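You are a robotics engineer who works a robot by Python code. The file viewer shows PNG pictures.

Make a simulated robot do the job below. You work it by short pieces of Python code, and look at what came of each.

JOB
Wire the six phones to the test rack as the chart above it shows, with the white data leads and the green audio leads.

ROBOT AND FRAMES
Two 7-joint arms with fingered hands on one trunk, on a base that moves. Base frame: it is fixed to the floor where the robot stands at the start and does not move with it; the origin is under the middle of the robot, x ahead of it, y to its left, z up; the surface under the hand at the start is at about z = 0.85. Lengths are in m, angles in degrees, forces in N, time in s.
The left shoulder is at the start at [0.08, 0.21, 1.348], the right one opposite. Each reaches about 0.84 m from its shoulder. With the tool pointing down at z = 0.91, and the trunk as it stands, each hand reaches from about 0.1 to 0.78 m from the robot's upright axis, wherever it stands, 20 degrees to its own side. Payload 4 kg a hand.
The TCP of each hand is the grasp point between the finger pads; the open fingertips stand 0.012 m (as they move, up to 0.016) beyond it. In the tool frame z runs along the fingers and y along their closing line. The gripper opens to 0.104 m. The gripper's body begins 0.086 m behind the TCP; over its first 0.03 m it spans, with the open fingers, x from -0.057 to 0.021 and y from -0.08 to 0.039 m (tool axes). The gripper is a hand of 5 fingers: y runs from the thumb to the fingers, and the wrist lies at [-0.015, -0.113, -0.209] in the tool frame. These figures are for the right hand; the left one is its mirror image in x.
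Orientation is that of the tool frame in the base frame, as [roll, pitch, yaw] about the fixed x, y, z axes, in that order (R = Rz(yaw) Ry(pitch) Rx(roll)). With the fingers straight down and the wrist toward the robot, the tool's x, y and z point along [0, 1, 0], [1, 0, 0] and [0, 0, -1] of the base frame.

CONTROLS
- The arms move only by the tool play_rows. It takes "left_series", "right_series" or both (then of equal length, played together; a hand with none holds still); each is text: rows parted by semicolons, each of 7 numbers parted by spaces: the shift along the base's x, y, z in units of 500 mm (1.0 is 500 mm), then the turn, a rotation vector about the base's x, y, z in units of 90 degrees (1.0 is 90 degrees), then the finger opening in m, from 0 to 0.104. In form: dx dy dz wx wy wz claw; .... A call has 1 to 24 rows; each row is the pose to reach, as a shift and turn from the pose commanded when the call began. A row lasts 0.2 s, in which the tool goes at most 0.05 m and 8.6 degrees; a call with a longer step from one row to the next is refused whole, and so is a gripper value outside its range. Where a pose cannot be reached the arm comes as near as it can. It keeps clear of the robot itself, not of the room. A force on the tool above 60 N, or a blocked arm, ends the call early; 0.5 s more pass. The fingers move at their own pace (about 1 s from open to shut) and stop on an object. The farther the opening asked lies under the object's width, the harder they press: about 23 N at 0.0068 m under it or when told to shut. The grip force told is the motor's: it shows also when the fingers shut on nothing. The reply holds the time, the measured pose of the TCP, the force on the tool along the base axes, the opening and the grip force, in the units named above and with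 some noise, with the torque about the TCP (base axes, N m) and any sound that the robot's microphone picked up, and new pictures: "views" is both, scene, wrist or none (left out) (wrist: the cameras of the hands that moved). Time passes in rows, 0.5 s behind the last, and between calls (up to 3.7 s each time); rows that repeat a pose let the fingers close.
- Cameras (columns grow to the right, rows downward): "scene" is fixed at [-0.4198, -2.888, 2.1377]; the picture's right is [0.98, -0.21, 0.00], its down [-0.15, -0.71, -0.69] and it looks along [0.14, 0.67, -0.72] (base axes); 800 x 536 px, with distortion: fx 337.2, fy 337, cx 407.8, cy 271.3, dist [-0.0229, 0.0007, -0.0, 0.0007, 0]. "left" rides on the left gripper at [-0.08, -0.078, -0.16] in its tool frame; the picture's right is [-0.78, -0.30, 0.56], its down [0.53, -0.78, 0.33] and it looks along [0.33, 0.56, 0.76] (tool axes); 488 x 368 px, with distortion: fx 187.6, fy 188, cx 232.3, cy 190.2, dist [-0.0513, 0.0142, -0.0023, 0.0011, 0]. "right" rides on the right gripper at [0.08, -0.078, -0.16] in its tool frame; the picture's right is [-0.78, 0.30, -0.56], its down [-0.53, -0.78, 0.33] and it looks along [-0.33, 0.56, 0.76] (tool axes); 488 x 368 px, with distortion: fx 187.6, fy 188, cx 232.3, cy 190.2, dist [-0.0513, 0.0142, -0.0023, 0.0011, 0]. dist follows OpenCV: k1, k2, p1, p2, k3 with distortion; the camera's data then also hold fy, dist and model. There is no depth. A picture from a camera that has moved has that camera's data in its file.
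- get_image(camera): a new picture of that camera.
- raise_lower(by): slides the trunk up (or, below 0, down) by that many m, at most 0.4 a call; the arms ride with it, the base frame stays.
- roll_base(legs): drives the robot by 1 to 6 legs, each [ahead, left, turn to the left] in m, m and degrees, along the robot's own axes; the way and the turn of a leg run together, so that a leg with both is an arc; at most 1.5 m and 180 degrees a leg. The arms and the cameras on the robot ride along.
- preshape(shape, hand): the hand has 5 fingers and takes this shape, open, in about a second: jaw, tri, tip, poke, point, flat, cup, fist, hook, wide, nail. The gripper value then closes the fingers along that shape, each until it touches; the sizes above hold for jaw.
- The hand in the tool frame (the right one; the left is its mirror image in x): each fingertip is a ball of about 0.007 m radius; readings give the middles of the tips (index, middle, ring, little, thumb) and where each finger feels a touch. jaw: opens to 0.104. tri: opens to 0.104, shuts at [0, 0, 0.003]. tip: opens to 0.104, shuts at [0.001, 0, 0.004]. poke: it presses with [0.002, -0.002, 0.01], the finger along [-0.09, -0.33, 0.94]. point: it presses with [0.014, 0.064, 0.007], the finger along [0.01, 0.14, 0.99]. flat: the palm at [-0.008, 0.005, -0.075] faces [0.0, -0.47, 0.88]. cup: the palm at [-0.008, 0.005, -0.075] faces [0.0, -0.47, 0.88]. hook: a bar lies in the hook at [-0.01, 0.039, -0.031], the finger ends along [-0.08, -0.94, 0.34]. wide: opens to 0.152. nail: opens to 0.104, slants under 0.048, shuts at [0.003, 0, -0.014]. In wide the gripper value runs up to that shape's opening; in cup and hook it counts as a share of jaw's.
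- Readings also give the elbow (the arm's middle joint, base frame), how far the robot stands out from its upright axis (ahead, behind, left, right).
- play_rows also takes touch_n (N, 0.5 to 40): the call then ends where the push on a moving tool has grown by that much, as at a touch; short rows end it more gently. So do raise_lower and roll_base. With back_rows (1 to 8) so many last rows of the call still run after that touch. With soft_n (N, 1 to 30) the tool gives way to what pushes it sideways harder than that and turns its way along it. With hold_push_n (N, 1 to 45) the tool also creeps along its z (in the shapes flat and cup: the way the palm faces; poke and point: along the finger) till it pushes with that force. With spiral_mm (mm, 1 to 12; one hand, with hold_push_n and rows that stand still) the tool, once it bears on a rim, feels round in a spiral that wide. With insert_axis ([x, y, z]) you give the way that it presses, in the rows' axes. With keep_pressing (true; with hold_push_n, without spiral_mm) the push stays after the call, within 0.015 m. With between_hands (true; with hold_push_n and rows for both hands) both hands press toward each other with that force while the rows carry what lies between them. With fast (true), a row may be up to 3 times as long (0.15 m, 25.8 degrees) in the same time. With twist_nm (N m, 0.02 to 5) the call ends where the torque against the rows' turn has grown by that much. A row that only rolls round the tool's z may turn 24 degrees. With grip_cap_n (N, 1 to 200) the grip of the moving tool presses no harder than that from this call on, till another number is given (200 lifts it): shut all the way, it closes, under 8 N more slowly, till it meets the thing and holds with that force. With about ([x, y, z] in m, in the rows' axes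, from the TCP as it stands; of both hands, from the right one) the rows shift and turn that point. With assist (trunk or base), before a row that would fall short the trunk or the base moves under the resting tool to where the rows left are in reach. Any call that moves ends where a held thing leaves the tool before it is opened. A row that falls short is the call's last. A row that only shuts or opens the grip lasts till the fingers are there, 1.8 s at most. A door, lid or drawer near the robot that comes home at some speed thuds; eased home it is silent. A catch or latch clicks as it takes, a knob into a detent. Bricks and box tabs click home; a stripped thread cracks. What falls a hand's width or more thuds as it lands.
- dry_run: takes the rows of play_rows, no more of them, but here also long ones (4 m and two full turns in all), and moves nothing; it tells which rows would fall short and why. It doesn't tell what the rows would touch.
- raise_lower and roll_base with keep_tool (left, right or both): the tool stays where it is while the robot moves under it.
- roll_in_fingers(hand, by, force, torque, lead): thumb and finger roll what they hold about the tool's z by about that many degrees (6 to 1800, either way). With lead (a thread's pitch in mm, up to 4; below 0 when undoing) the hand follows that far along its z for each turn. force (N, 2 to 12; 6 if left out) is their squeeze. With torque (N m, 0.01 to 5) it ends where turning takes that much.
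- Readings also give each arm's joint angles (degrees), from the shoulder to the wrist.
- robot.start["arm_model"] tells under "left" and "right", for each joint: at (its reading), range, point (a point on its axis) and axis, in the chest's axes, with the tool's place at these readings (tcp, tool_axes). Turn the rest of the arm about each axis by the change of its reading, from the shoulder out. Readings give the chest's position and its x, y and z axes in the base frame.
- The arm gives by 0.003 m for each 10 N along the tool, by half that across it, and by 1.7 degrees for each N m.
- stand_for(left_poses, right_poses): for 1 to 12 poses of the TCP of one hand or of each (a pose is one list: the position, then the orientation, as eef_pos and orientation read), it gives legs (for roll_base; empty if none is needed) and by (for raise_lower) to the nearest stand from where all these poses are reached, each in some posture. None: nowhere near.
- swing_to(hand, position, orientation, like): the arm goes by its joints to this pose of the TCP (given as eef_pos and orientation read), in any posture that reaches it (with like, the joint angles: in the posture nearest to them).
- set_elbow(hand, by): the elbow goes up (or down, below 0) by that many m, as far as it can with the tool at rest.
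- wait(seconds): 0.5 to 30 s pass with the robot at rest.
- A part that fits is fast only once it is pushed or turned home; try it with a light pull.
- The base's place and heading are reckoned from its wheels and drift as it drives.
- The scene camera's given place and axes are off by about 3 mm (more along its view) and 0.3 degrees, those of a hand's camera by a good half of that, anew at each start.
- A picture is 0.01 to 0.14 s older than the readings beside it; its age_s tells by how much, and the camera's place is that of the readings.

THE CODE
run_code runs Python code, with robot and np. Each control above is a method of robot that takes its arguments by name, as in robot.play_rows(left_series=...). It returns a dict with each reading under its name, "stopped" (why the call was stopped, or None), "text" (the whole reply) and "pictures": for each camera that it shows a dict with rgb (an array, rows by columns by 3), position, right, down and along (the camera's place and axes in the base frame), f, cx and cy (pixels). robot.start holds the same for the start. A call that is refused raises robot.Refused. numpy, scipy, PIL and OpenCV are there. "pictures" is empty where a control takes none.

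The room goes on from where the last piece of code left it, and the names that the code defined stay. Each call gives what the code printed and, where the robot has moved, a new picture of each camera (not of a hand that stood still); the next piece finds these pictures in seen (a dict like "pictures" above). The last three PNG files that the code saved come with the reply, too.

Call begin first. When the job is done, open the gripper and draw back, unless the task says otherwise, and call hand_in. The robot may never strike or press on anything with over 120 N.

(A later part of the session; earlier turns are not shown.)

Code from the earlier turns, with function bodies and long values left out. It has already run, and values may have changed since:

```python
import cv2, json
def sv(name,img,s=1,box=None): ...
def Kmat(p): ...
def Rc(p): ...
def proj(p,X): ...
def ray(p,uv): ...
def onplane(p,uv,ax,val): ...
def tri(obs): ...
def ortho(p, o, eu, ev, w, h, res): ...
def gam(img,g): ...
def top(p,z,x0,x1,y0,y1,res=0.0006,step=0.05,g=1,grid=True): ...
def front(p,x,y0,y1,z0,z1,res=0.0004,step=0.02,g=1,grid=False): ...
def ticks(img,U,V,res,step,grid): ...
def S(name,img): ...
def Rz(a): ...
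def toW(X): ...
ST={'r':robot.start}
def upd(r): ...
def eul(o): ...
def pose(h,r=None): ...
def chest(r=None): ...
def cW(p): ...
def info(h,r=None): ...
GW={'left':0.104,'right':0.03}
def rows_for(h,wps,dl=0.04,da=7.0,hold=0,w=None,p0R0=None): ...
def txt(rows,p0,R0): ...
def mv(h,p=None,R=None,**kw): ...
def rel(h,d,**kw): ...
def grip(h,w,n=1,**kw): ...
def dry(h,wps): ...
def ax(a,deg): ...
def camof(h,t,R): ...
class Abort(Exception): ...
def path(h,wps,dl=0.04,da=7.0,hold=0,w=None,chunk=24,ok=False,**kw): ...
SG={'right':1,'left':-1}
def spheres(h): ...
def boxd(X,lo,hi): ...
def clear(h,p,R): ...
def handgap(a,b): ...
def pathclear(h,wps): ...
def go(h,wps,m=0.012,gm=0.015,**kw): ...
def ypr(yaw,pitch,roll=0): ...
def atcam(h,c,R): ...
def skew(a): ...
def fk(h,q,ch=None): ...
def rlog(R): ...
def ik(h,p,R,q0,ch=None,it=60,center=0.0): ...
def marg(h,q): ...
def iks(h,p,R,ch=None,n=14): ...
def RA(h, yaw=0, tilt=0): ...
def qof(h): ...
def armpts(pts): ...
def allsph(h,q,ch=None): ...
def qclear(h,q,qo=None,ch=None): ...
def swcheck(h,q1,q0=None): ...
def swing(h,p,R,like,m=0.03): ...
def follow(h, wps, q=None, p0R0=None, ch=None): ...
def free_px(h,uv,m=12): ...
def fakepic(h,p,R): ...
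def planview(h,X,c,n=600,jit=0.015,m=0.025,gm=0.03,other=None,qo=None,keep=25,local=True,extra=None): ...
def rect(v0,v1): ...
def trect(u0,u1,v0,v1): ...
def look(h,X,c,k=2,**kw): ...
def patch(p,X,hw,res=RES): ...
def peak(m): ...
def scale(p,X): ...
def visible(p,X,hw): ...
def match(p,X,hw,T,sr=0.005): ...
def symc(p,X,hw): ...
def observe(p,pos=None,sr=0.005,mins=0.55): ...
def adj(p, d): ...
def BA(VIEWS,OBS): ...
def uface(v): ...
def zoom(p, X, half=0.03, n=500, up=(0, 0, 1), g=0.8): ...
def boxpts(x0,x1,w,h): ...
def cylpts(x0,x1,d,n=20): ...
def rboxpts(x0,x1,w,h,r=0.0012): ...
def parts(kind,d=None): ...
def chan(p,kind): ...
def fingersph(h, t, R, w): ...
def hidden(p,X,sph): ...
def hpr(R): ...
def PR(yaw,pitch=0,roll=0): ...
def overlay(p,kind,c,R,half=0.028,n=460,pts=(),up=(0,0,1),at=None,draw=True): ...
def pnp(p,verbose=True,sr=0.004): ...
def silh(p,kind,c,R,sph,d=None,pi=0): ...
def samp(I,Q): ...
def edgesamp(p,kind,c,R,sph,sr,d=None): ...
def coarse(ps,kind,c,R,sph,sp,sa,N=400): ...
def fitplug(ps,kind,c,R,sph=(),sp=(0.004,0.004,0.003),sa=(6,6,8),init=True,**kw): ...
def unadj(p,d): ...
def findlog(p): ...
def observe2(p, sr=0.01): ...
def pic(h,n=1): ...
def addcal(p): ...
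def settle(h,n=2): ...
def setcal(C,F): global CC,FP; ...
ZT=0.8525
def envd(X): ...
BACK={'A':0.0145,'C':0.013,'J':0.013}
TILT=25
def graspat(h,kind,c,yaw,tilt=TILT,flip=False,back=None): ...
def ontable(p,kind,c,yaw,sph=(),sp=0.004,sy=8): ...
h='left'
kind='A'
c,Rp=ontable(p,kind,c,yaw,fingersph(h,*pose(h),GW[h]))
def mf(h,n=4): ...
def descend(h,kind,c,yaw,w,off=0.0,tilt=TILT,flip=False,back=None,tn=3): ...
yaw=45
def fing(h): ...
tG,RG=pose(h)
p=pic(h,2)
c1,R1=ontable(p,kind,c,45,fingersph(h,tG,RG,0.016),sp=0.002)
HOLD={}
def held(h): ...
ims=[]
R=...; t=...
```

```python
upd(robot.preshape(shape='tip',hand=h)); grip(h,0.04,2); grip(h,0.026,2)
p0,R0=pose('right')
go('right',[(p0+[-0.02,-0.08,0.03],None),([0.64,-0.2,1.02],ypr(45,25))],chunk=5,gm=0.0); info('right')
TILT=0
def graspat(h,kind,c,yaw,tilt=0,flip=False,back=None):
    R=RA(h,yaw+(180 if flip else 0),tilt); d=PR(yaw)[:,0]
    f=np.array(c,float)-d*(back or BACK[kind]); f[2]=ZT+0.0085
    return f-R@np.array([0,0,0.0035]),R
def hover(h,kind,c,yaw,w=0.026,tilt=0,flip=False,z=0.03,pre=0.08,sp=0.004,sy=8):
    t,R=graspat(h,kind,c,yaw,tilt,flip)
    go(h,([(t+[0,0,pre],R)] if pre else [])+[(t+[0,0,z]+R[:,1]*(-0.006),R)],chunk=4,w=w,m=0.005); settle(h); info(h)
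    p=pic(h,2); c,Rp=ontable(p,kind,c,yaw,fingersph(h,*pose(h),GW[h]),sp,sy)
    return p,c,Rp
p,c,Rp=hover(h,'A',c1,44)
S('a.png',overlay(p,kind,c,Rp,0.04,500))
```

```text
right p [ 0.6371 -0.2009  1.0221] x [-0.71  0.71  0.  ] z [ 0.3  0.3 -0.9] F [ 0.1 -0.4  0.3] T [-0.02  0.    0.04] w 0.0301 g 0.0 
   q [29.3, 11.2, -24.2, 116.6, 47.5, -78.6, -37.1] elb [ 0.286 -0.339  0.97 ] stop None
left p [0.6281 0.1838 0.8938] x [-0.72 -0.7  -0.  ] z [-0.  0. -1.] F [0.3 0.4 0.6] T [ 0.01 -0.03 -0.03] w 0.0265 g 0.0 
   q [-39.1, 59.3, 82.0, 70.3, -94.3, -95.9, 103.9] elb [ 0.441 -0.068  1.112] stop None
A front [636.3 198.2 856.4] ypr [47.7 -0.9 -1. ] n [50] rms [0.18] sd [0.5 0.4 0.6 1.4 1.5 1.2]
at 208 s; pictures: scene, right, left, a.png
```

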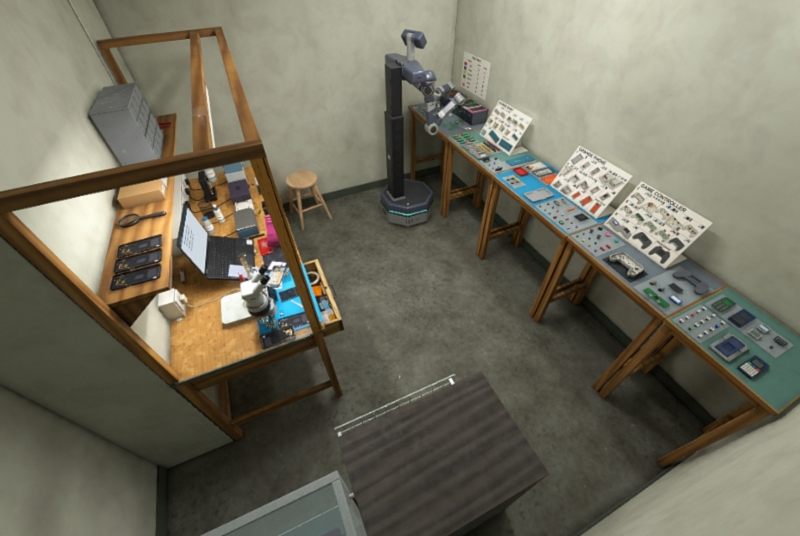

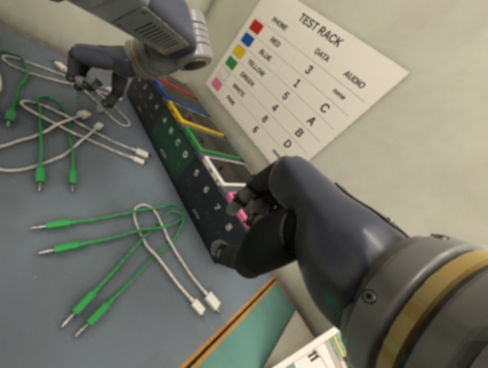

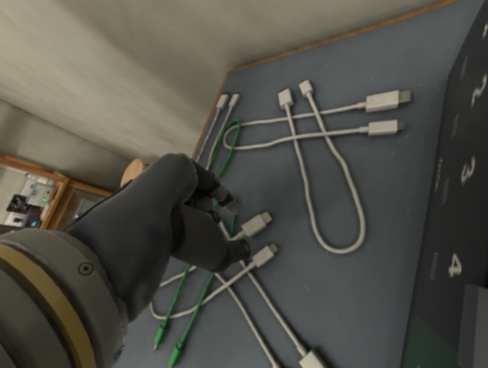

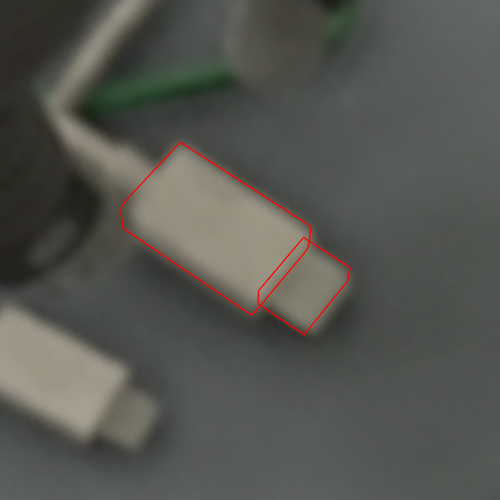

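```python
def descend(h,kind,c,yaw,w,off=0.0,tilt=0,flip=False,back=None,tn=3):
    t,R=graspat(h,kind,c,yaw,tilt,flip,back); t=t+R[:,1]*off
    mv(h,t+[0,0,0.016],R,w=w,hold=2,dl=0.015)
    mv(h,t+[0,0,0.011],R,hold=1)
    r=mv(h,t+[0,0,-0.004],R,dl=0.0012,touch_n=tn,ok=True)
    F=mf(h,3); p,_=pose(h); print('down: z',round(p[2],4),'dz',round((p[2]-t[2])*1000,1),'dxy',((p-t)[:2]*1000).round(1),'F',F); fing(h)
    return p,t,R
p1,t,R=descend(h,kind,c,47,0.022,off=0.0)
rel(h,[0,0,0.0005],hold=2); print(mf(h),pose(h)[0]); fing(h)
r=grip(h,0.0,1,grip_cap_n=4); fing(h); print(mf(h),pose(h)[0]); fing(h)
p=pic(h,2); S('a.png',overlay(p,kind,c,Rp,0.04,500))
```

```text
STOPPED stopped in row 13 (left hand): the force on the tool changed by as much as was asked; the commanded pose now lies on the row's line, as far along as the tool got
down: z 0.8635 dz -1.0 dxy [0.6 0.5] F [0.39 0.38 0.85]
  w 0.0221 g 0.1 idx [-0.1 18.3  3.8] th [  1.2 -19.3   3.1] touch [None, None, None, None, [-0.0031, -0.0222, 0.0122]]
[-0.15 -0.08  0.2 ] [0.6271 0.1883 0.8641]
  w 0.0221 g 0.0 idx [-0.1 18.3  3.8] th [  1.2 -19.3   3.1] touch None
  w 0.0132 g 3.7 idx [-0.6 14.   4. ] th [ -0.4 -12.5   3.6] touch [[-0.0007, 0.0087, 0.005], None, None, None, [0.0001, -0.0071, 0.0039]]
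[ 0.02 -0.02  0.32] [0.627  0.1883 0.8629]
  w 0.012 g 3.7 idx [-0.6 14.   4. ] th [ -0.4 -12.5   3.6] touch [[-0.0014, 0.0085, 0.0053], None, None, None, [0.0005, -0.0073, 0.0042]]
at 217 s; pictures: scene, left, a.png
```

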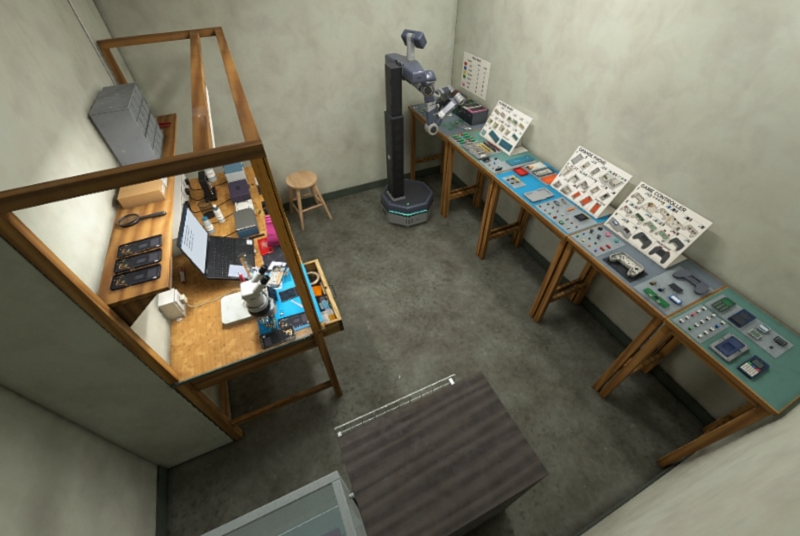

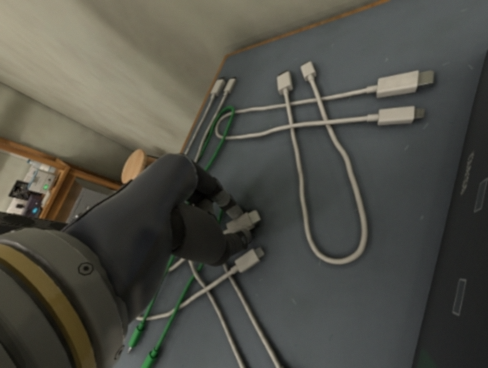

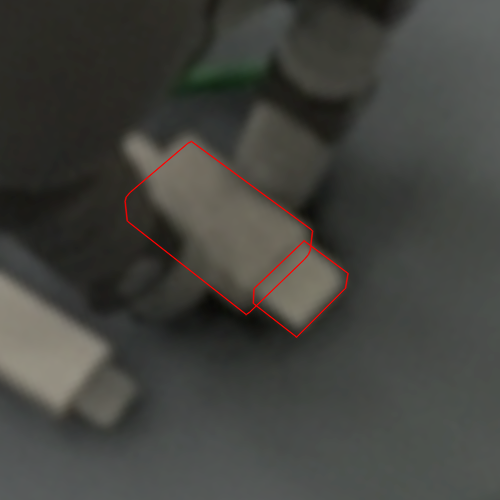

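```python
tG,RG=pose(h); HOLD[h]=(kind,RG.T@(c-tG),RG.T@Rp)
r=grip(h,0.0,2,grip_cap_n=8); fing(h)
rel(h,[0,0,0.012],dl=0.003,hold=2); fing(h)
r=grip(h,0.0,3,grip_cap_n=12); fing(h)
rel(h,[0,0,0.02],dl=0.005,hold=2); fing(h)
p2=pic(h,2)
S('a.png',np.hstack([overlay(p2,kind,*held(h),0.035,500),overlay(pic('right',2),kind,*held(h),0.035,500)]))
```

```text
w 0.0105 g 7.9 idx [-1.2 12.7  3.7] th [  0.1 -12.1   2.3] touch [[0.0003, 0.0093, 0.0051], None, None, None, [-0.0006, -0.0072, 0.0055]]
STOPPED stopped in row 5 (left hand): the held thing left the tool; the commanded pose is now the measured one
left p [0.627  0.1888 0.8737] x [-0.68 -0.73  0.  ] z [-0.  0. -1.] F [-0.2  0.1 -1.1] T [ 0.02 -0.    0.  ] w 0.0 g 7.7 
   q [-36.8, 57.5, 82.3, 66.7, -92.5, -95.8, 108.5] elb [ 0.444 -0.06   1.106] stop stopped in row 5 (left hand): the held thing left the tool; the commanded pose is now the measured one
Traceback (most recent call last):
  File "code36", line 4, in <module>
    rel(h,[0,0,0.012],dl=0.003,hold=2); fing(h)
    ~~~^^^^^^^^^^^^^^^^^^^^^^^^^^^^^^^
  File "code5", line 29, in rel
    def rel(h,d,**kw): return mv(h,pose(h)[0]+np.asarray(d,float),**kw)
                              ~~^^^^^^^^^^^^^^^^^^^^^^^^^^^^^^^^^^^^^^^
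  File "code5", line 28, in mv
    def mv(h,p=None,R=None,**kw): return path(h,[(p,R)],**kw)
                                         ~~~~^^^^^^^^^^^^^^^^
  File "code7", line 12, in path
    info(h); raise Abort(r['stopped'])
             ^^^^^^^^^^^^^^^^^^^^^^^^^
Abort: stopped in row 5 (left hand): the held thing left the tool; the commanded pose is now the measured one
at 219 s; pictures: scene, left
```

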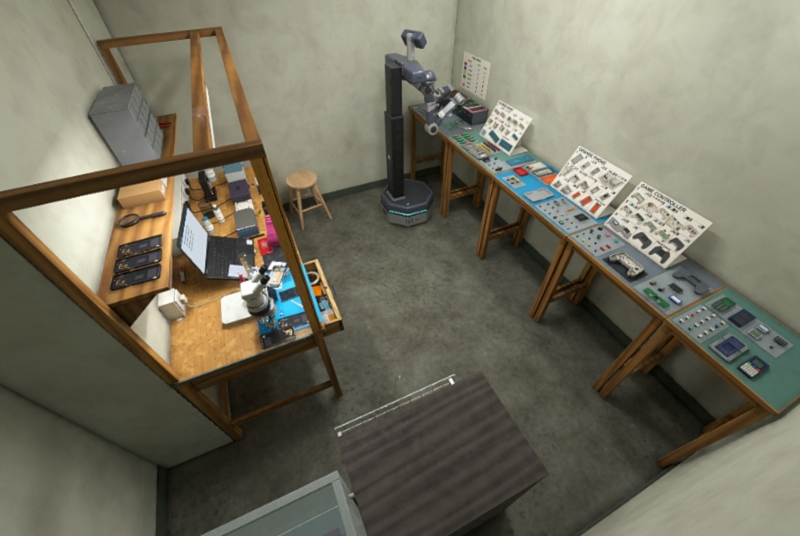

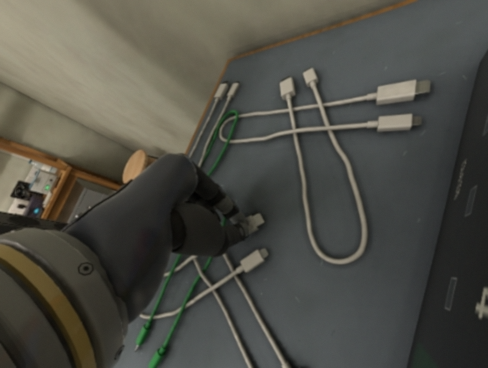

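```python
ZT=0.8517
grip(h,0.026,2,grip_cap_n=200)
rel(h,[0,0,0.02],hold=1)
p=pic(h,2); c,Rp=ontable(p,kind,c,47,fingersph(h,*pose(h),GW[h])); yaw=hpr(Rp)[0]
def spread(h,w0,w1,n=8):
    r=upd(robot.play_rows(**{h+'_series':'; '.join(f'0 0 0 0 0 0 {w:.4f}' for w in np.linspace(w0,w1,n+1)[1:])},views='none')); GW[h]=w1; return r
p1,t,R=descend(h,kind,c,yaw,0.023,off=0.0)
rel(h,[0,0,0.0015],hold=1)
spread(h,0.023,0.083,10); fing(h)
rel(h,[0,0,0.02],hold=1)
upd(robot.preshape(shape='nail',hand=h)); grip(h,0.045,2); grip(h,0.034,2); grip(h,0.026,2); fing(h)
p=pic(h,2); c,Rp=ontable(p,kind,c,yaw); yaw=hpr(Rp)[0]
S('a.png',overlay(p,kind,c,Rp,0.06,600))
```

```text
A front [634.1 197.6 855.5] ypr [45.6 -0.  -0.3] n [45] rms [0.11] sd [0.5 0.3 0.6 1.4 1.4 1.1] 
STOPPED stopped in row 12 (left hand): the force on the tool changed by as much as was asked; the commanded pose now lies on the row's line, as far along as the tool got
down: z 0.8629 dz -0.8 dxy [ 0.  -0.5] F [0.32 0.39 1.47]
  w 0.0226 g 0.0 idx [ 1.  18.5  3.5] th [ -0.4 -19.1   2.2] touch [None, None, None, None, [-0.0038, -0.023, 0.0117]]
  w 0.0847 g 0.0 idx [-0.3 48.9  3.9] th [ -0.1 -48.9   2.9] touch None
  w 0.0267 g 0.0 idx [ -2.   19.5 -14.2] th [ -1.5 -21.3 -14.6] touch None
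A front [634.1 197.  855.7] ypr [44.7 -0.3  0.5] n [51] rms [0.24] sd [0.6 0.4 0.6 1.4 1.6 1.4]
at 237 s; pictures: scene, left, a.png
```

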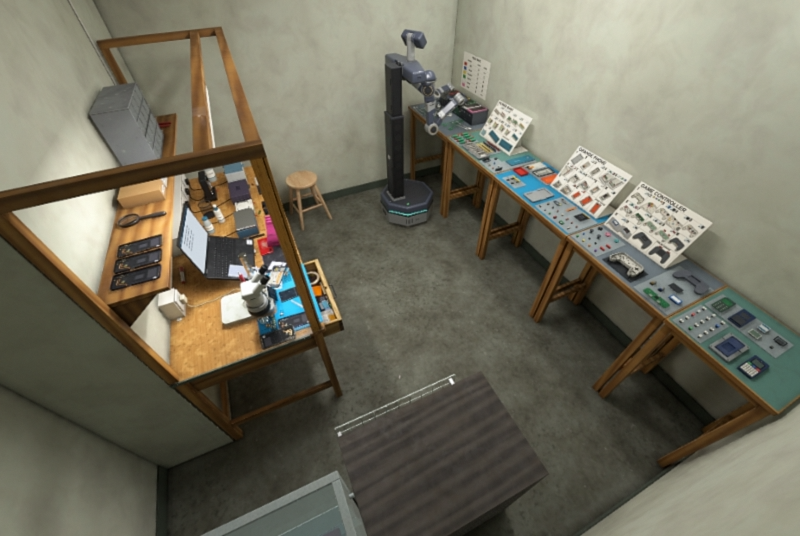

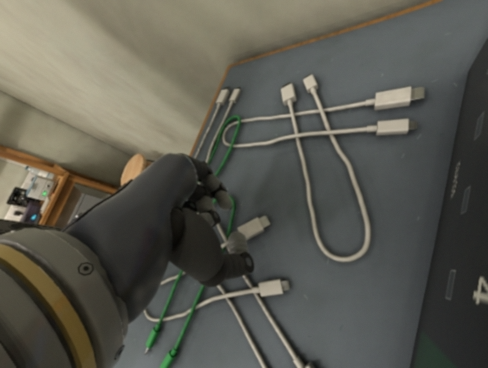

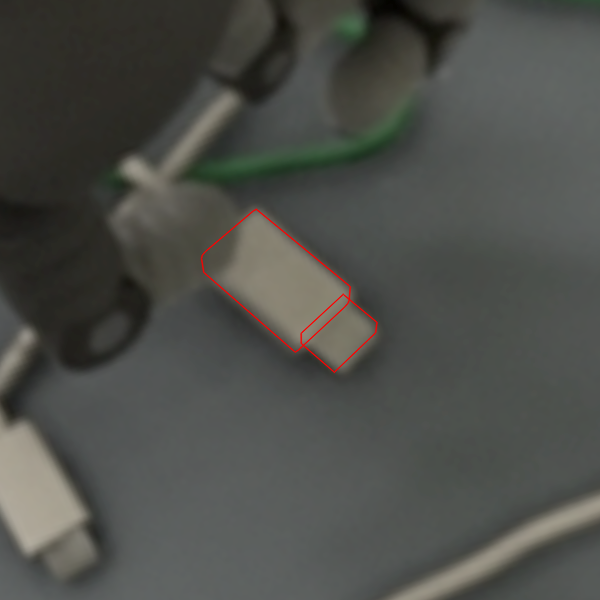

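```python
def nailat(h,kind,c,yaw,flip=False,back=None):
    R=RA(h,yaw+(180 if flip else 0),0); d=PR(yaw)[:,0]
    f=np.array(c,float)-d*(back or BACK[kind]); f[2]=ZT
    return f-R@np.array([0.003*SG[h],-0.0003,-0.0065]),R
def still(h,w,n,**kw):
    GW[h]=w
    return upd(robot.play_rows(**{h+'_series':'; '.join([f'0 0 0 0 0 0 {w}']*n)},views='none',**kw))
t,R=nailat(h,kind,c,yaw)
mv(h,t+[0,0,0.016],R,hold=2,dl=0.01)
r=mv(h,t+[0,0,0.003],R,dl=0.002,touch_n=3,ok=True); print(pose(h)[0]-t); fing(h)
r=still(h,0.026,6,hold_push_n=3); print(r['stopped'],pose(h)[0]-t,r['left_mean force']); fing(h)
r=still(h,0.0,3,hold_push_n=3,grip_cap_n=5); print(r['stopped'],pose(h)[0]-t,r['left_mean force']); fing(h)
p=pic(h,2); S('a.png',overlay(p,kind,c,Rp,0.04,500))
tG,RG=pose(h); HOLD[h]=(kind,RG.T@(c-tG),RG.T@Rp)
rel(h,[0,0,0.024],dl=0.008,hold=2); fing(h)
p2=pic(h,2)
S('b.png',np.hstack([overlay(p2,kind,*held(h),0.035,500),overlay(pic('right',2),kind,*held(h),0.035,500)]))
```

```text
[-0.0007  0.0012  0.003 ]
  w 0.027 g 0.1 idx [ -2.2  21.3 -14.9] th [ -1.5 -21.3 -14.6] touch None
None [-0.0006  0.0008 -0.0027] [0.06, -0.21, 0.88]
  w 0.027 g 0.1 idx [ -2.5  20.5 -14.5] th [ -1.5 -21.3 -14.6] touch [[-0.0051, 0.0163, -0.0069], None, None, None, None]
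None [-0.0009  0.0009 -0.0028] [-0.69, 0.4, 2.87]
  w 0.0128 g 5.0 idx [ -2.3  11.9 -12.9] th [ -3.1 -13.9 -15.4] touch [[-0.0051, 0.0121, -0.0109], None, None, None, [-0.0029, -0.0095, -0.0157]]
  w 0.0119 g 5.0 idx [ -2.3  11.9 -12.9] th [ -3.  -13.8 -14.5] touch [[-0.0035, 0.0081, -0.0136], None, None, None, [-0.002, -0.009, -0.0145]]
at 244 s; pictures: scene, left, a.png, b.png
```

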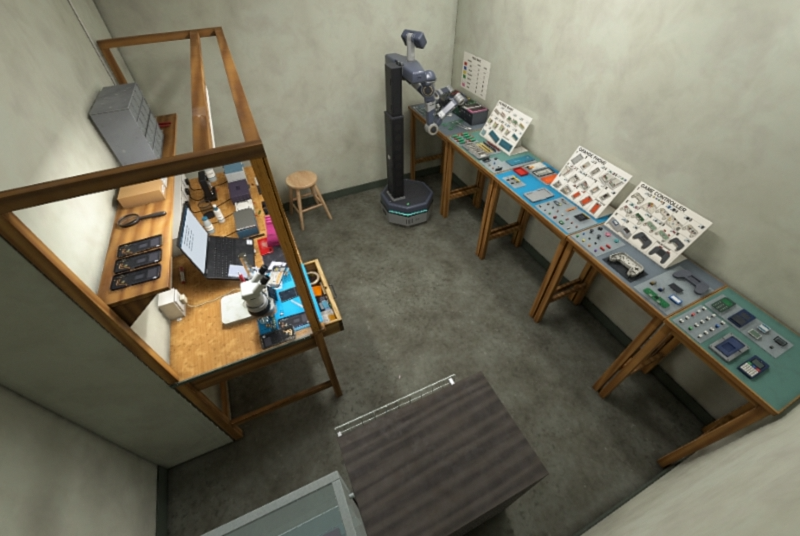

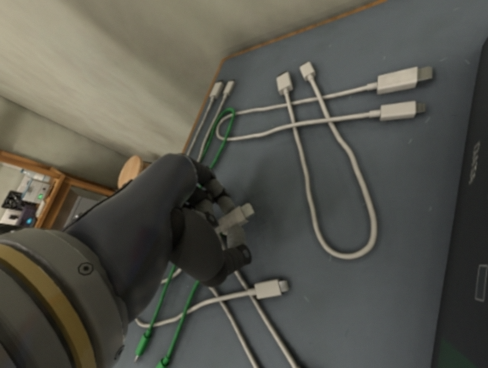

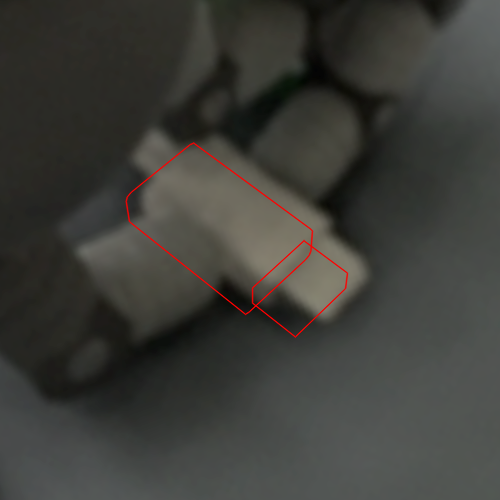

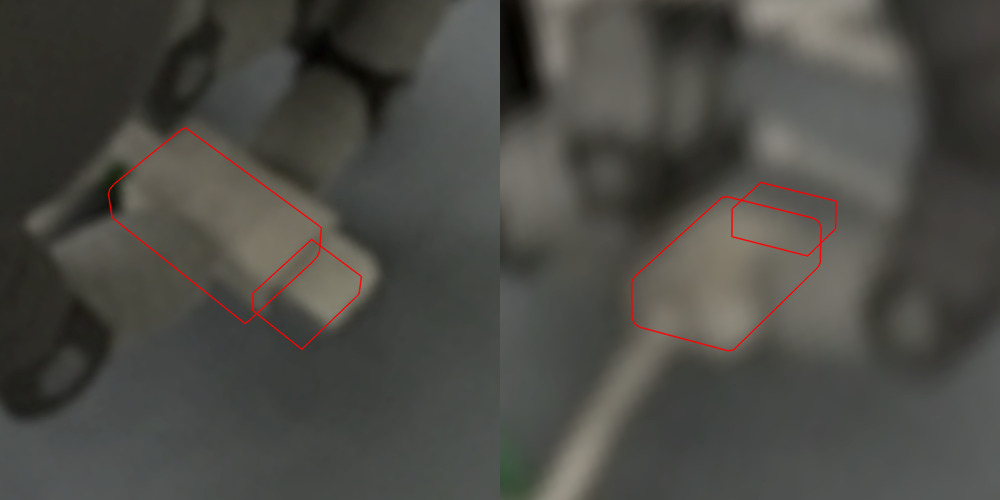

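```python
go(h,[(pose(h)[0]+[0,0,0.04],None),([0.67,0.14,0.92],RA('left',-45,0))],m=0.0,chunk=6,dl=0.02,da=5); info(h); fing(h)
t,R=pose(h); cc,Rr=held(h)
def fingersph(h,t,R,w):
    r=ST['r']; f=np.array(r[h+'_fingertips']); a,b=f[0],f[4]
    if r[h+'_shape']=='nail' and abs(a[2]+0.014)<0.006:
        L=[(a+[0,d,-d*0.1],0.0068) for d in (0.001,0.006,0.012,0.019)]+[(b+[0,-d,-d*0.25],0.0076) for d in (0.001,0.006,0.012,0.018,0.024)]+[(b+[0,-0.024,-0.006-d],0.01) for d in (0.008,0.016,0.026,0.036)]+[(a+[0,0.019+d*0.7,-d],0.008) for d in (0.008,0.016,0.024)]
    else:
        L=[(a+[0,d*0.65,-d],0.0072) for d in (0,0.006,0.012)]+[(b+[0,-d*0.45,-d],0.008) for d in (0,0.007,0.014,0.021,0.03,0.04)]+[(a+[0,0.012+d*0.3,-0.014-d],0.008) for d in (0,0.01,0.02)]
    return [(t+R@np.array(x),rr) for x,rr in L]
pv=look('right',[cc+[0,0,0.02],cc-[0,0,0.015],cc+Rr[:,1]*0.02,cc-Rr[:,1]*0.02],cc+[0.0,-0.15,0.01],jit=0.02,gm=0.02); info('right')
pl=pic(h,3); pv=pic('right',3)
c2,R2=fitplug([pl,pv],kind,cc+[0,0,0.003],Rr,fingersph(h,t,R,0),sp=(0.002,0.002,0.003),sa=(10,10,5))
print('in tool',R.T@(c2-t)*1000)
S('a.png',np.vstack([np.hstack([overlay(p,kind,c2,R2,0.035,500,draw=d) for p in (pl,pv)]) for d in (False,True)]))
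```

```text
left p [0.6707 0.1434 0.9211] x [-0.71  0.7   0.01] z [-0.    0.01 -1.  ] F [ 0.  -0.3  0.3] T [-0.01  0.02  0.01] w 0.0113 g 5.5 
   q [-61.2, 40.1, 78.7, 100.7, -52.9, -70.1, 18.9] elb [ 0.326 -0.068  1.034] stop None
  w 0.0113 g 5.5 idx [ -2.3  11.9 -12.9] th [ -2.2 -15.6 -15. ] touch [[-0.0037, 0.007, -0.0138], None, None, None, [-0.0017, -0.0097, -0.0151]]
right p [0.5593 0.1263 0.9881] x [0.95 0.15 0.27] z [-0.29  0.71  0.64] F [-1.3 -0.8  0.4] T [0.01 0.01 0.  ] w 0.0301 g 0.0 
   q [-24.6, 24.6, -13.0, 51.6, 106.6, -67.9, 56.8] elb [ 0.352 -0.273  0.988] stop None
A front [680.4 128.7 940.6] ypr [-32.2 -15.8   8. ] n [44, 50] rms [0.37, 0.39] sd [0.3 0.3 0.2 2.1 0.9 1.8] 
in tool [-17.1235  -3.5499 -19.5659]
at 257 s; pictures: scene, right, left, a.png
```

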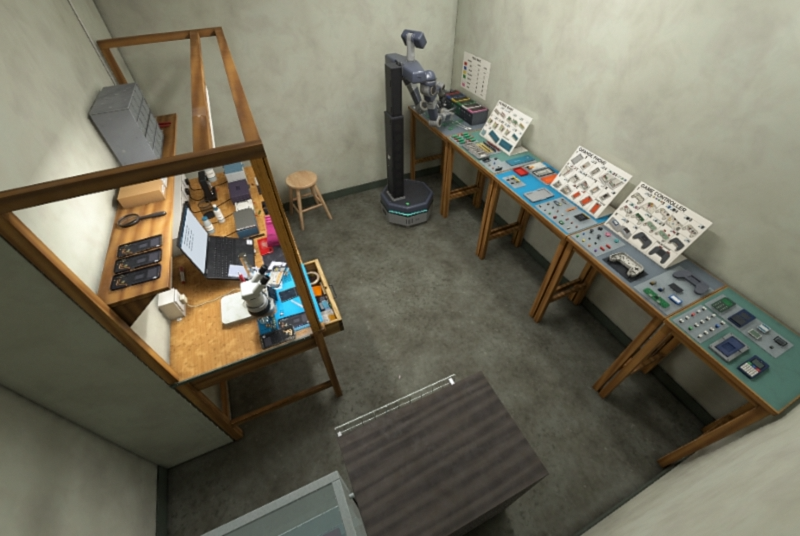

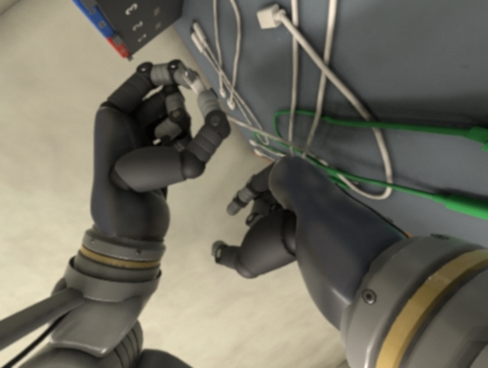

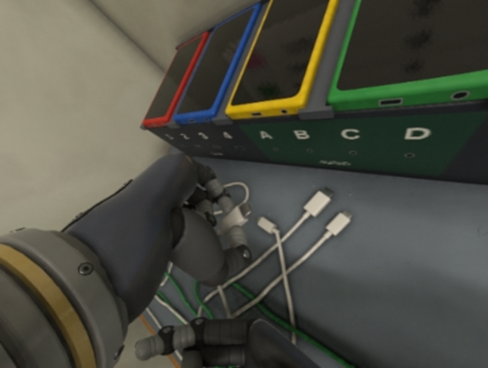

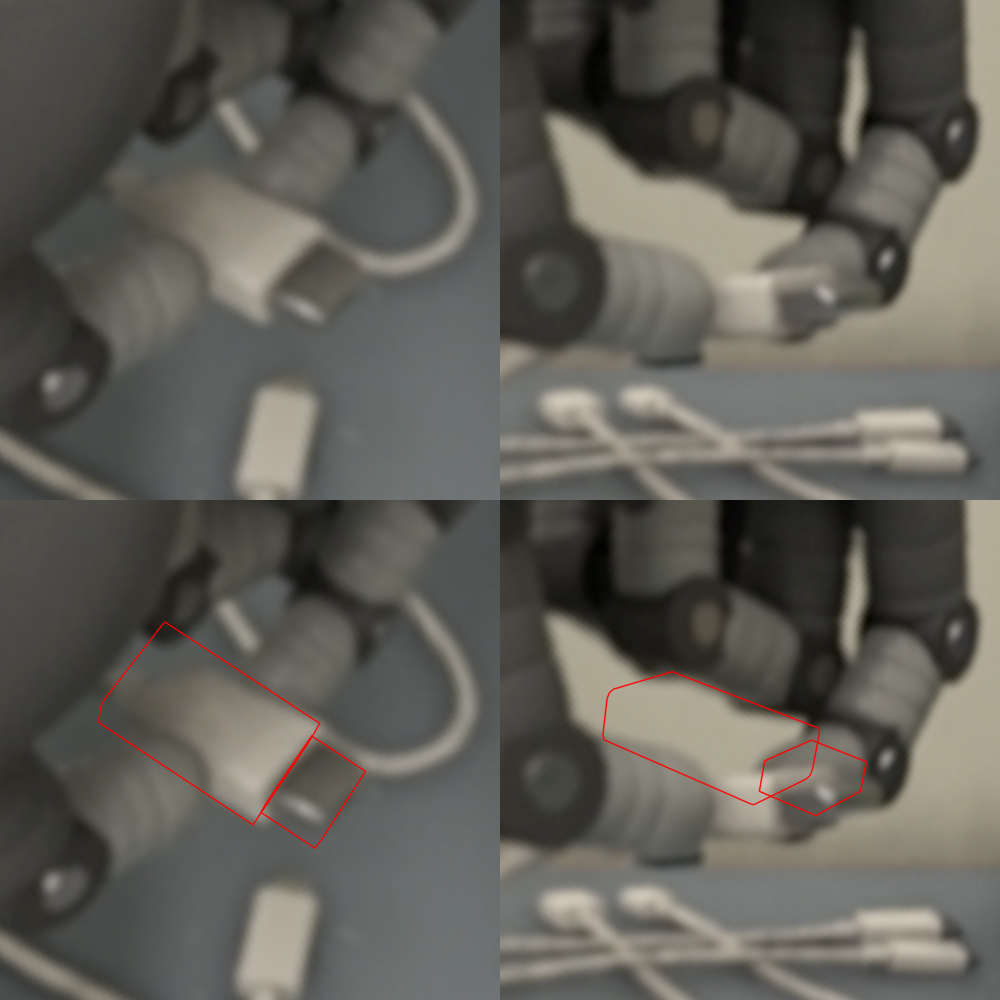

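```python
still(h,0.0,3,grip_cap_n=10); fing(h)
still(h,0.0,3,grip_cap_n=16); fing(h)
pl2=pic(h,3); pv2=pic('right',3)
im1=np.hstack([zoom(p,c2,0.03,450)['rgb'] for p in (pl2,pv2)])
p0,R0=pose('right')
go('right',[(p0+[0,-0.10,0.03],None)],gm=0.0,chunk=5)
for X,cpos in [([[0.73,0.15,0.90],[0.77,0.15,0.90],[0.69,0.15,0.90],[0.73,0.15,0.96]],[0.70,-0.03,0.93])]:
    tl=np.array([0.71,0.15,0.885]); Rl=RA('left',0,0)
    ql,_=follow('left',[(tl,Rl)])
    res=planview('right',X,cpos,n=4000,jit=0.025,m=0.02,gm=0.02,other=(tl,Rl),qo=ql,keep=60,local=False)
    for s,p,R,q in res[:8]: print(round(s,2),p,R[:,2].round(2),camof('right',p,R)[0],q.round(),follow('right',[(p,R)])[1])
S('a.png',im1)
```

```text
w 0.0106 g 9.7 idx [ -3.4  10.3 -14.4] th [ -2.3 -15.5 -14.3] touch [[-0.0035, 0.0067, -0.0139], None, None, None, [-0.0019, -0.009, -0.0148]]
  w 0.0099 g 16.0 idx [-10.9   9.5 -14.2] th [ -1.1 -14.1 -14.7] touch [[-0.0092, 0.0061, -0.0149], None, None, None, [-0.0028, -0.0097, -0.0155]]
-0.33 [0.6056 0.1387 0.9673] [-0.05  0.81  0.58] [ 0.7002 -0.0253  0.932 ] [  -2.   55. -106.   47.   16.   47. -134.] 41.001066286084324
-0.21 [0.6147 0.1421 0.9767] [0.12 0.86 0.49] [ 0.6816 -0.037   0.9535] [ -4.  30. -53.  61. -67.  40. -87.] 44.700589493777215
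-0.19 [0.5913 0.1133 0.9816] [0.03 0.78 0.63] [ 0.6807 -0.0477  0.9251] [   2.   31.  -60.   55.  -47.   54. -102.] 39.696135490710375
-0.13 [0.6095 0.1522 1.0015] [0.09 0.79 0.61] [ 0.6881 -0.0144  0.9451] [   0.   51.  -94.   54.    3.   40. -119.] 42.73695301837529
-0.12 [0.5894 0.1493 0.9309] [-0.11  0.94  0.32] [ 0.6916 -0.0131  0.9477] [-10.  33. -45.  54. -82.  52. -86.] 42.07505976687814
-0.11 [0.6072 0.1364 0.9642] [0.07 0.85 0.53] [ 0.6935 -0.0299  0.9196] [-13.  30. -34.  51. 111. -57.  92.] 41.11974591746383
-0.06 [0.5966 0.1464 0.9271] [-0.02  0.96  0.27] [ 0.6878 -0.022   0.9479] [ -7.  32. -49.  58.  94. -48. 104.] 43.238651571097705
-0.06 [0.6013 0.1193 0.9966] [0.05 0.73 0.69] [ 0.6945 -0.0287  0.9159] [-23.  29. -13.  46. 111. -71.  87.] 37.951722850917974
at 262 s; pictures: scene, right, a.png
```

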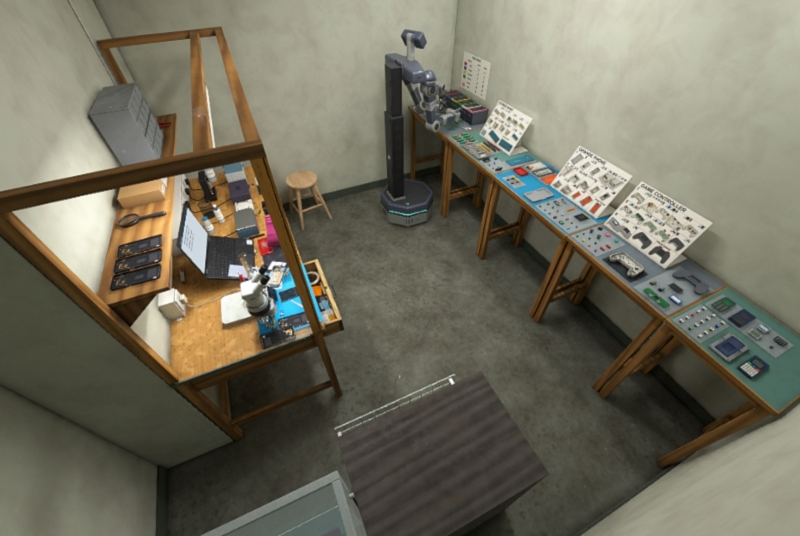

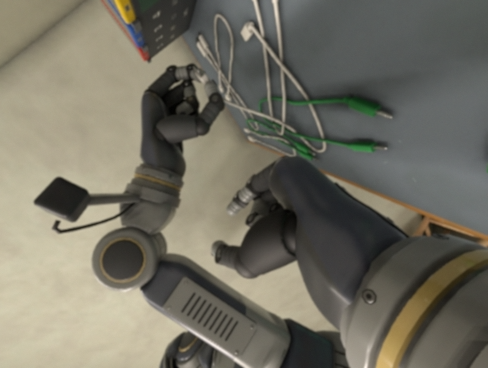

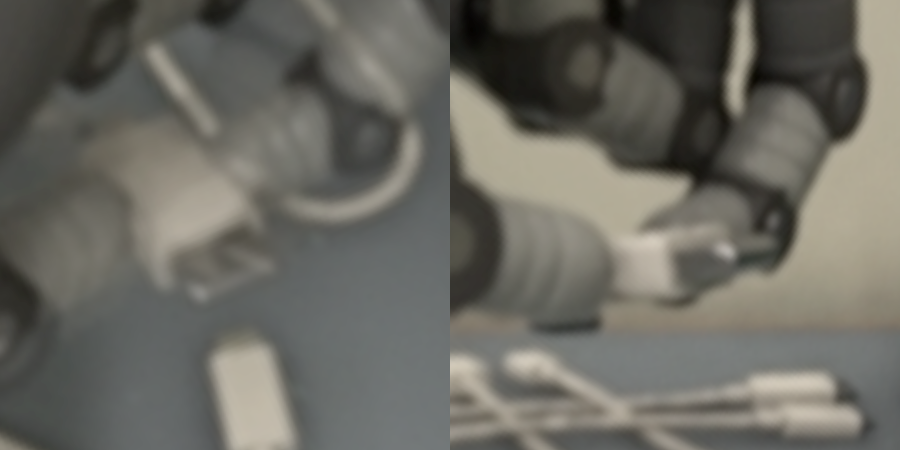

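```python
still(h,0.0,3,grip_cap_n=6); fing(h)
still(h,0.0,3,grip_cap_n=8); fing(h)
go(h,[([0.70,0.15,0.895],RA('left',0,0))],m=0.005,chunk=6,dl=0.02,da=5); info(h); fing(h)
t,R=pose(h); cc=t+R@[-0.015,0,-0.0145]
pv=look('right',[cc+[0.03,0,0],cc-[0.04,0,0],cc+[0,0,0.06],cc-[0,0,0.015]],cc+[-0.005,-0.16,0.02],jit=0.015,gm=0.02,n=4000); info('right')
pl=pic(h,3); pv=pic('right',3)
S('a.png',np.hstack([zoom(p,cc,0.035,600)['rgb'] for p in (pl,pv)]))
im=ortho(pv,t+[-0.1,0,0.2],[1,0,0],[0,0,-1],0.2,0.25,0.0003).copy(); S('b.png',ticks(im,(-0.1,1),(0.2,-1),0.0003,0.02,True))
```

```text
w 0.0098 g 6.5 idx [ -2.9  11.5 -14.3] th [ -3.2 -13.4 -15.2] touch [[-0.003, 0.0071, -0.0142], None, None, None, [-0.0036, -0.0094, -0.0141]]
  w 0.0097 g 8.2 idx [ -2.5  11.4 -13. ] th [ -2.2 -15.2 -15. ] touch [[-0.0035, 0.0067, -0.0141], None, None, None, [-0.0021, -0.0088, -0.0146]]
left p [0.6995 0.1497 0.8949] x [-1.  0.  0.] z [ 0.  0. -1.] F [-0.2  0.1 -0.1] T [ 0.03  0.03 -0.03] w 0.0097 g 8.2 
   q [-45.9, 52.6, 72.8, 72.1, -84.5, -80.3, 73.4] elb [ 0.406 -0.075  1.084] stop None
  w 0.0097 g 8.2 idx [ -2.5  11.4 -13. ] th [ -2.2 -14.6 -15.3] touch [[-0.0027, 0.0072, -0.0143], None, None, None, [-0.0029, -0.0086, -0.014]]
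right p [0.5842 0.1307 0.9795] x [0.96 0.28 0.04] z [-0.24  0.73  0.64] F [-0.  -0.5 -0.3] T [0.   0.   0.03] w 0.0301 g 0.1 
   q [-23.4, 33.7, -15.4, 38.9, 107.0, -75.4, 68.1] elb [ 0.39  -0.256  1.009] stop None
at 268 s; pictures: scene, right, left, a.png, b.png
```

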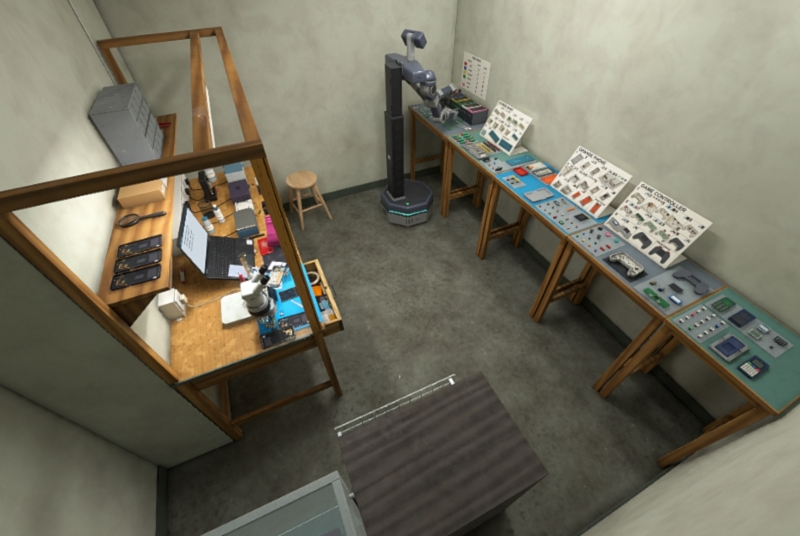

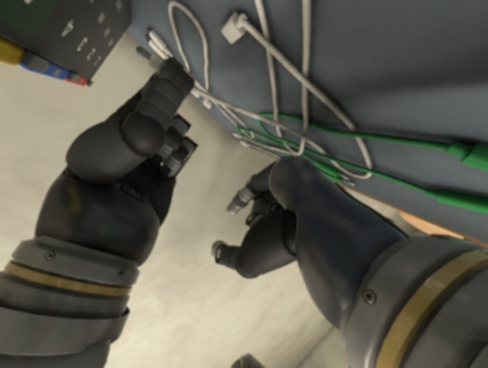

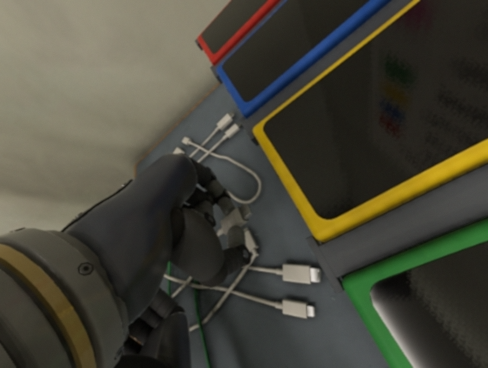

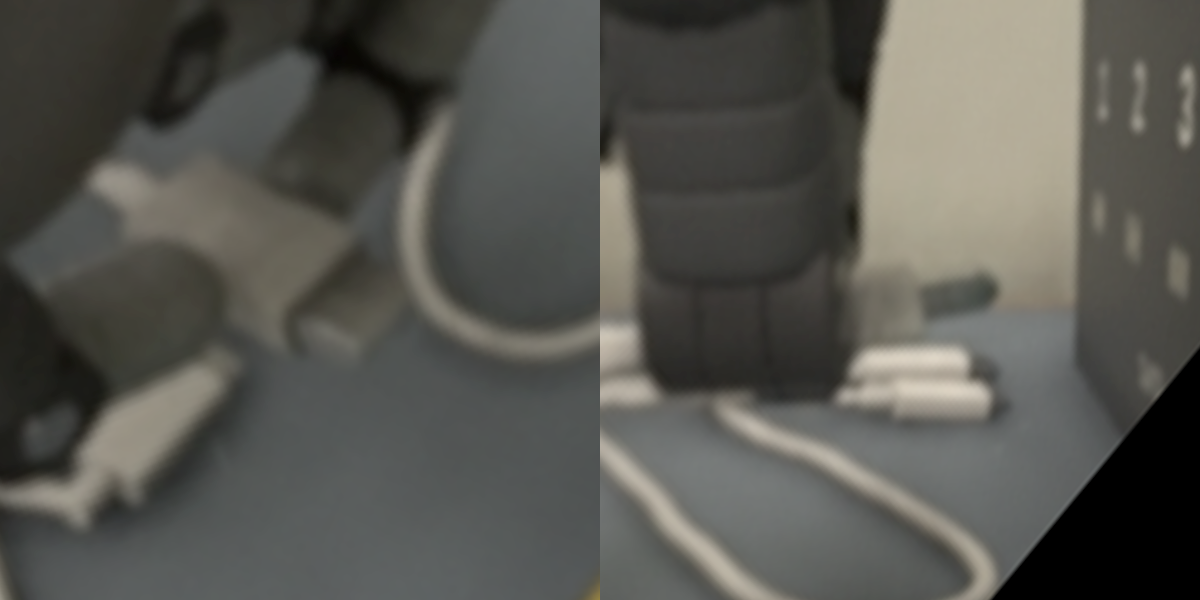

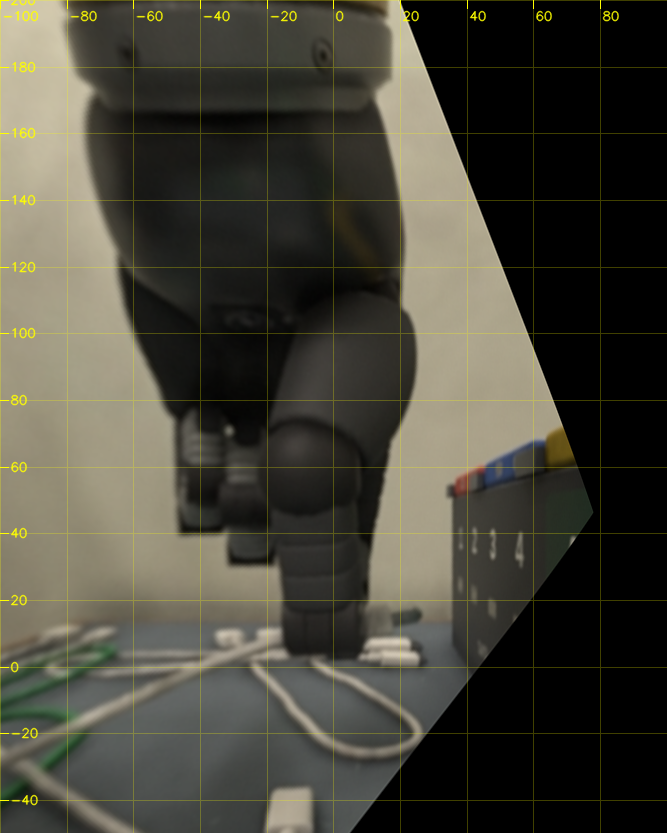

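```python
def spheres(h):
    s=SG[h]; sh=ST['r'][h+'_shape']
    L=[([-0.045,0.015,-0.055],0.012),([-0.025,0.02,-0.048],0.012),([0.006,-0.03,-0.085],0.018),
       ([-0.017,-0.01,-0.09],0.036),([-0.017,-0.04,-0.12],0.042),([-0.015,-0.07,-0.155],0.047),([-0.015,-0.113,-0.209],0.055),([0.085,-0.086,-0.172],0.03),([0.04,-0.085,-0.175],0.02)]
    if sh=='nail': L=[([0.003,0.015,-0.0145],0.008),([0.003,-0.015,-0.0145],0.008),([0.003,0.033,-0.017],0.008),([0.003,-0.039,-0.021],0.01),([0.003,0.048,-0.036],0.009),([0.003,-0.045,-0.055],0.013)]+L
    else: L=[([0,0.017,0.004],0.008),([0,-0.017,0.004],0.008),([0,0.037,-0.034],0.009),([0,-0.027,-0.018],0.01),([0,-0.035,-0.052],0.013)]+L
    return np.array([[s*a[0],a[1],a[2]] for a,r in L]),np.array([r for a,r in L])
VIEWREL=(pose('right')[0]-pose('left')[0],pose('right')[1]); print(VIEWREL)
p0,R0=pose('right')
go('right',[(p0+[0.02,-0.2,0.02],None)],gm=0.0,chunk=5); info('right')
PIN={'left':np.array([-0.003,-0.001,-0.0145]),'right':np.array([0.003,-0.001,-0.0145])}
def tcpfor(h,pin,R): return np.asarray(pin,float)-R@PIN[h]
R=RA(h,0,28); pin=np.array([0.61,0.255,ZT+0.011])
go(h,[(tcpfor(h,[0.66,0.2,0.92],R),R),(tcpfor(h,pin+[0,0,0.04],R),R),(tcpfor(h,pin+[0,0,0.015],R),R)],m=0.002,dl=0.02,da=5,chunk=6); fing(h)
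pA=pic(h,2); tA=pose(h)
r=mv(h,tcpfor(h,pin-[0,0,0.002],R),R,dl=0.0015,touch_n=2.5,ok=True); print(mf(h),pose(h)[0]+R@PIN[h]-pin); fing(h)
pB=pic(h,2); tB=pose(h)
rel(h,[0,0,0.03],dl=0.008,hold=2); fing(h)
pC=pic(h,2); tC=pose(h)
def ownzoom(p,tR,h,half=0.028,n=450): return zoom(p,tR[0]+tR[1]@(PIN[h]+[0.006*SG[h],0,0]),half,n,up=tR[1][:,0]*SG[h])['rgb']
S('a.png',np.hstack([ownzoom(p,t,h) for p,t in ((pA,tA),(pB,tB),(pC,tC))]))
```

```text
(array([-0.1161, -0.0198,  0.0849]), array([[ 0.9592, -0.1531, -0.2379],
       [ 0.2805,  0.6236,  0.7297],
       [ 0.0366, -0.7666,  0.641 ]]))
Traceback (most recent call last):
  File "code42", line 11, in <module>
    go('right',[(p0+[0.02,-0.2,0.02],None)],gm=0.0,chunk=5); info('right')
    ~~^^^^^^^^^^^^^^^^^^^^^^^^^^^^^^^^^^^^^^^^^^^^^^^^^^^^^
  File "code10", line 34, in go
    if c[0]<m or g<gm: raise Abort(f'clearance {c} handgap {g}')
                       ^^^^^^^^^^^^^^^^^^^^^^^^^^^^^^^^^^^^^^^^^
Abort: clearance (np.float64(-0.022), np.int64(11), 'sign') handgap 0.044
at 268 s; pictures: none, as the robot has not moved
```

```python
go('right',[(p0+[-0.03,-0.19,0.02],None)],gm=0.0,chunk=5); info('right')
PIN={'left':np.array([-0.003,-0.001,-0.0145]),'right':np.array([0.003,-0.001,-0.0145])}
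def tcpfor(h,pin,R): return np.asarray(pin,float)-R@PIN[h]
R=RA(h,0,28); pin=np.array([0.61,0.255,ZT+0.011])
go(h,[(tcpfor(h,[0.66,0.2,0.92],R),R),(tcpfor(h,pin+[0,0,0.04],R),R),(tcpfor(h,pin+[0,0,0.015],R),R)],m=0.002,dl=0.02,da=5,chunk=6); fing(h)
pA=pic(h,2); tA=pose(h)
r=mv(h,tcpfor(h,pin-[0,0,0.002],R),R,dl=0.0015,touch_n=2.5,ok=True); print(mf(h),pose(h)[0]+R@PIN[h]-pin); fing(h)
pB=pic(h,2); tB=pose(h)
rel(h,[0,0,0.03],dl=0.008,hold=2); fing(h)
pC=pic(h,2); tC=pose(h)
def ownzoom(p,tR,h,half=0.028,n=450): return zoom(p,tR[0]+tR[1]@(PIN[h]+[0.006*SG[h],0,0]),half,n,up=tR[1][:,0]*SG[h])['rgb']
S('a.png',np.hstack([ownzoom(p,t,h) for p,t in ((pA,tA),(pB,tB),(pC,tC))]))
```

```text
right p [ 0.5527 -0.0587  1.0007] x [0.96 0.28 0.04] z [-0.24  0.73  0.64] F [ 0.1  0.5 -0.6] T [ 0.01 -0.04  0.01] w 0.0301 g 0.0 
   q [3.7, 14.1, -11.2, 68.8, 94.3, -100.5, 80.9] elb [ 0.306 -0.321  0.971] stop None
  w 0.0096 g 7.9 idx [ -2.5  11.4 -13. ] th [ -2.2 -14.6 -15.3] touch [[-0.0031, 0.0067, -0.0139], None, None, None, [-0.0013, -0.0083, -0.0142]]
[ 0.25 -0.29  0.72] [-0.0001  0.0002 -0.0013]
  w 0.0096 g 7.5 idx [ -2.5  11.4 -13. ] th [ -3.4 -14.8 -15.2] touch [[-0.0029, 0.0074, -0.0137], None, None, None, [-0.0018, -0.0094, -0.0145]]
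  w 0.0096 g 7.8 idx [ -2.5  11.4 -13. ] th [ -1.4 -14.8 -15.4] touch [[-0.0029, 0.007, -0.0141], None, None, None, [-0.002, -0.0089, -0.0134]]
at 279 s; pictures: scene, right, left, a.png
```

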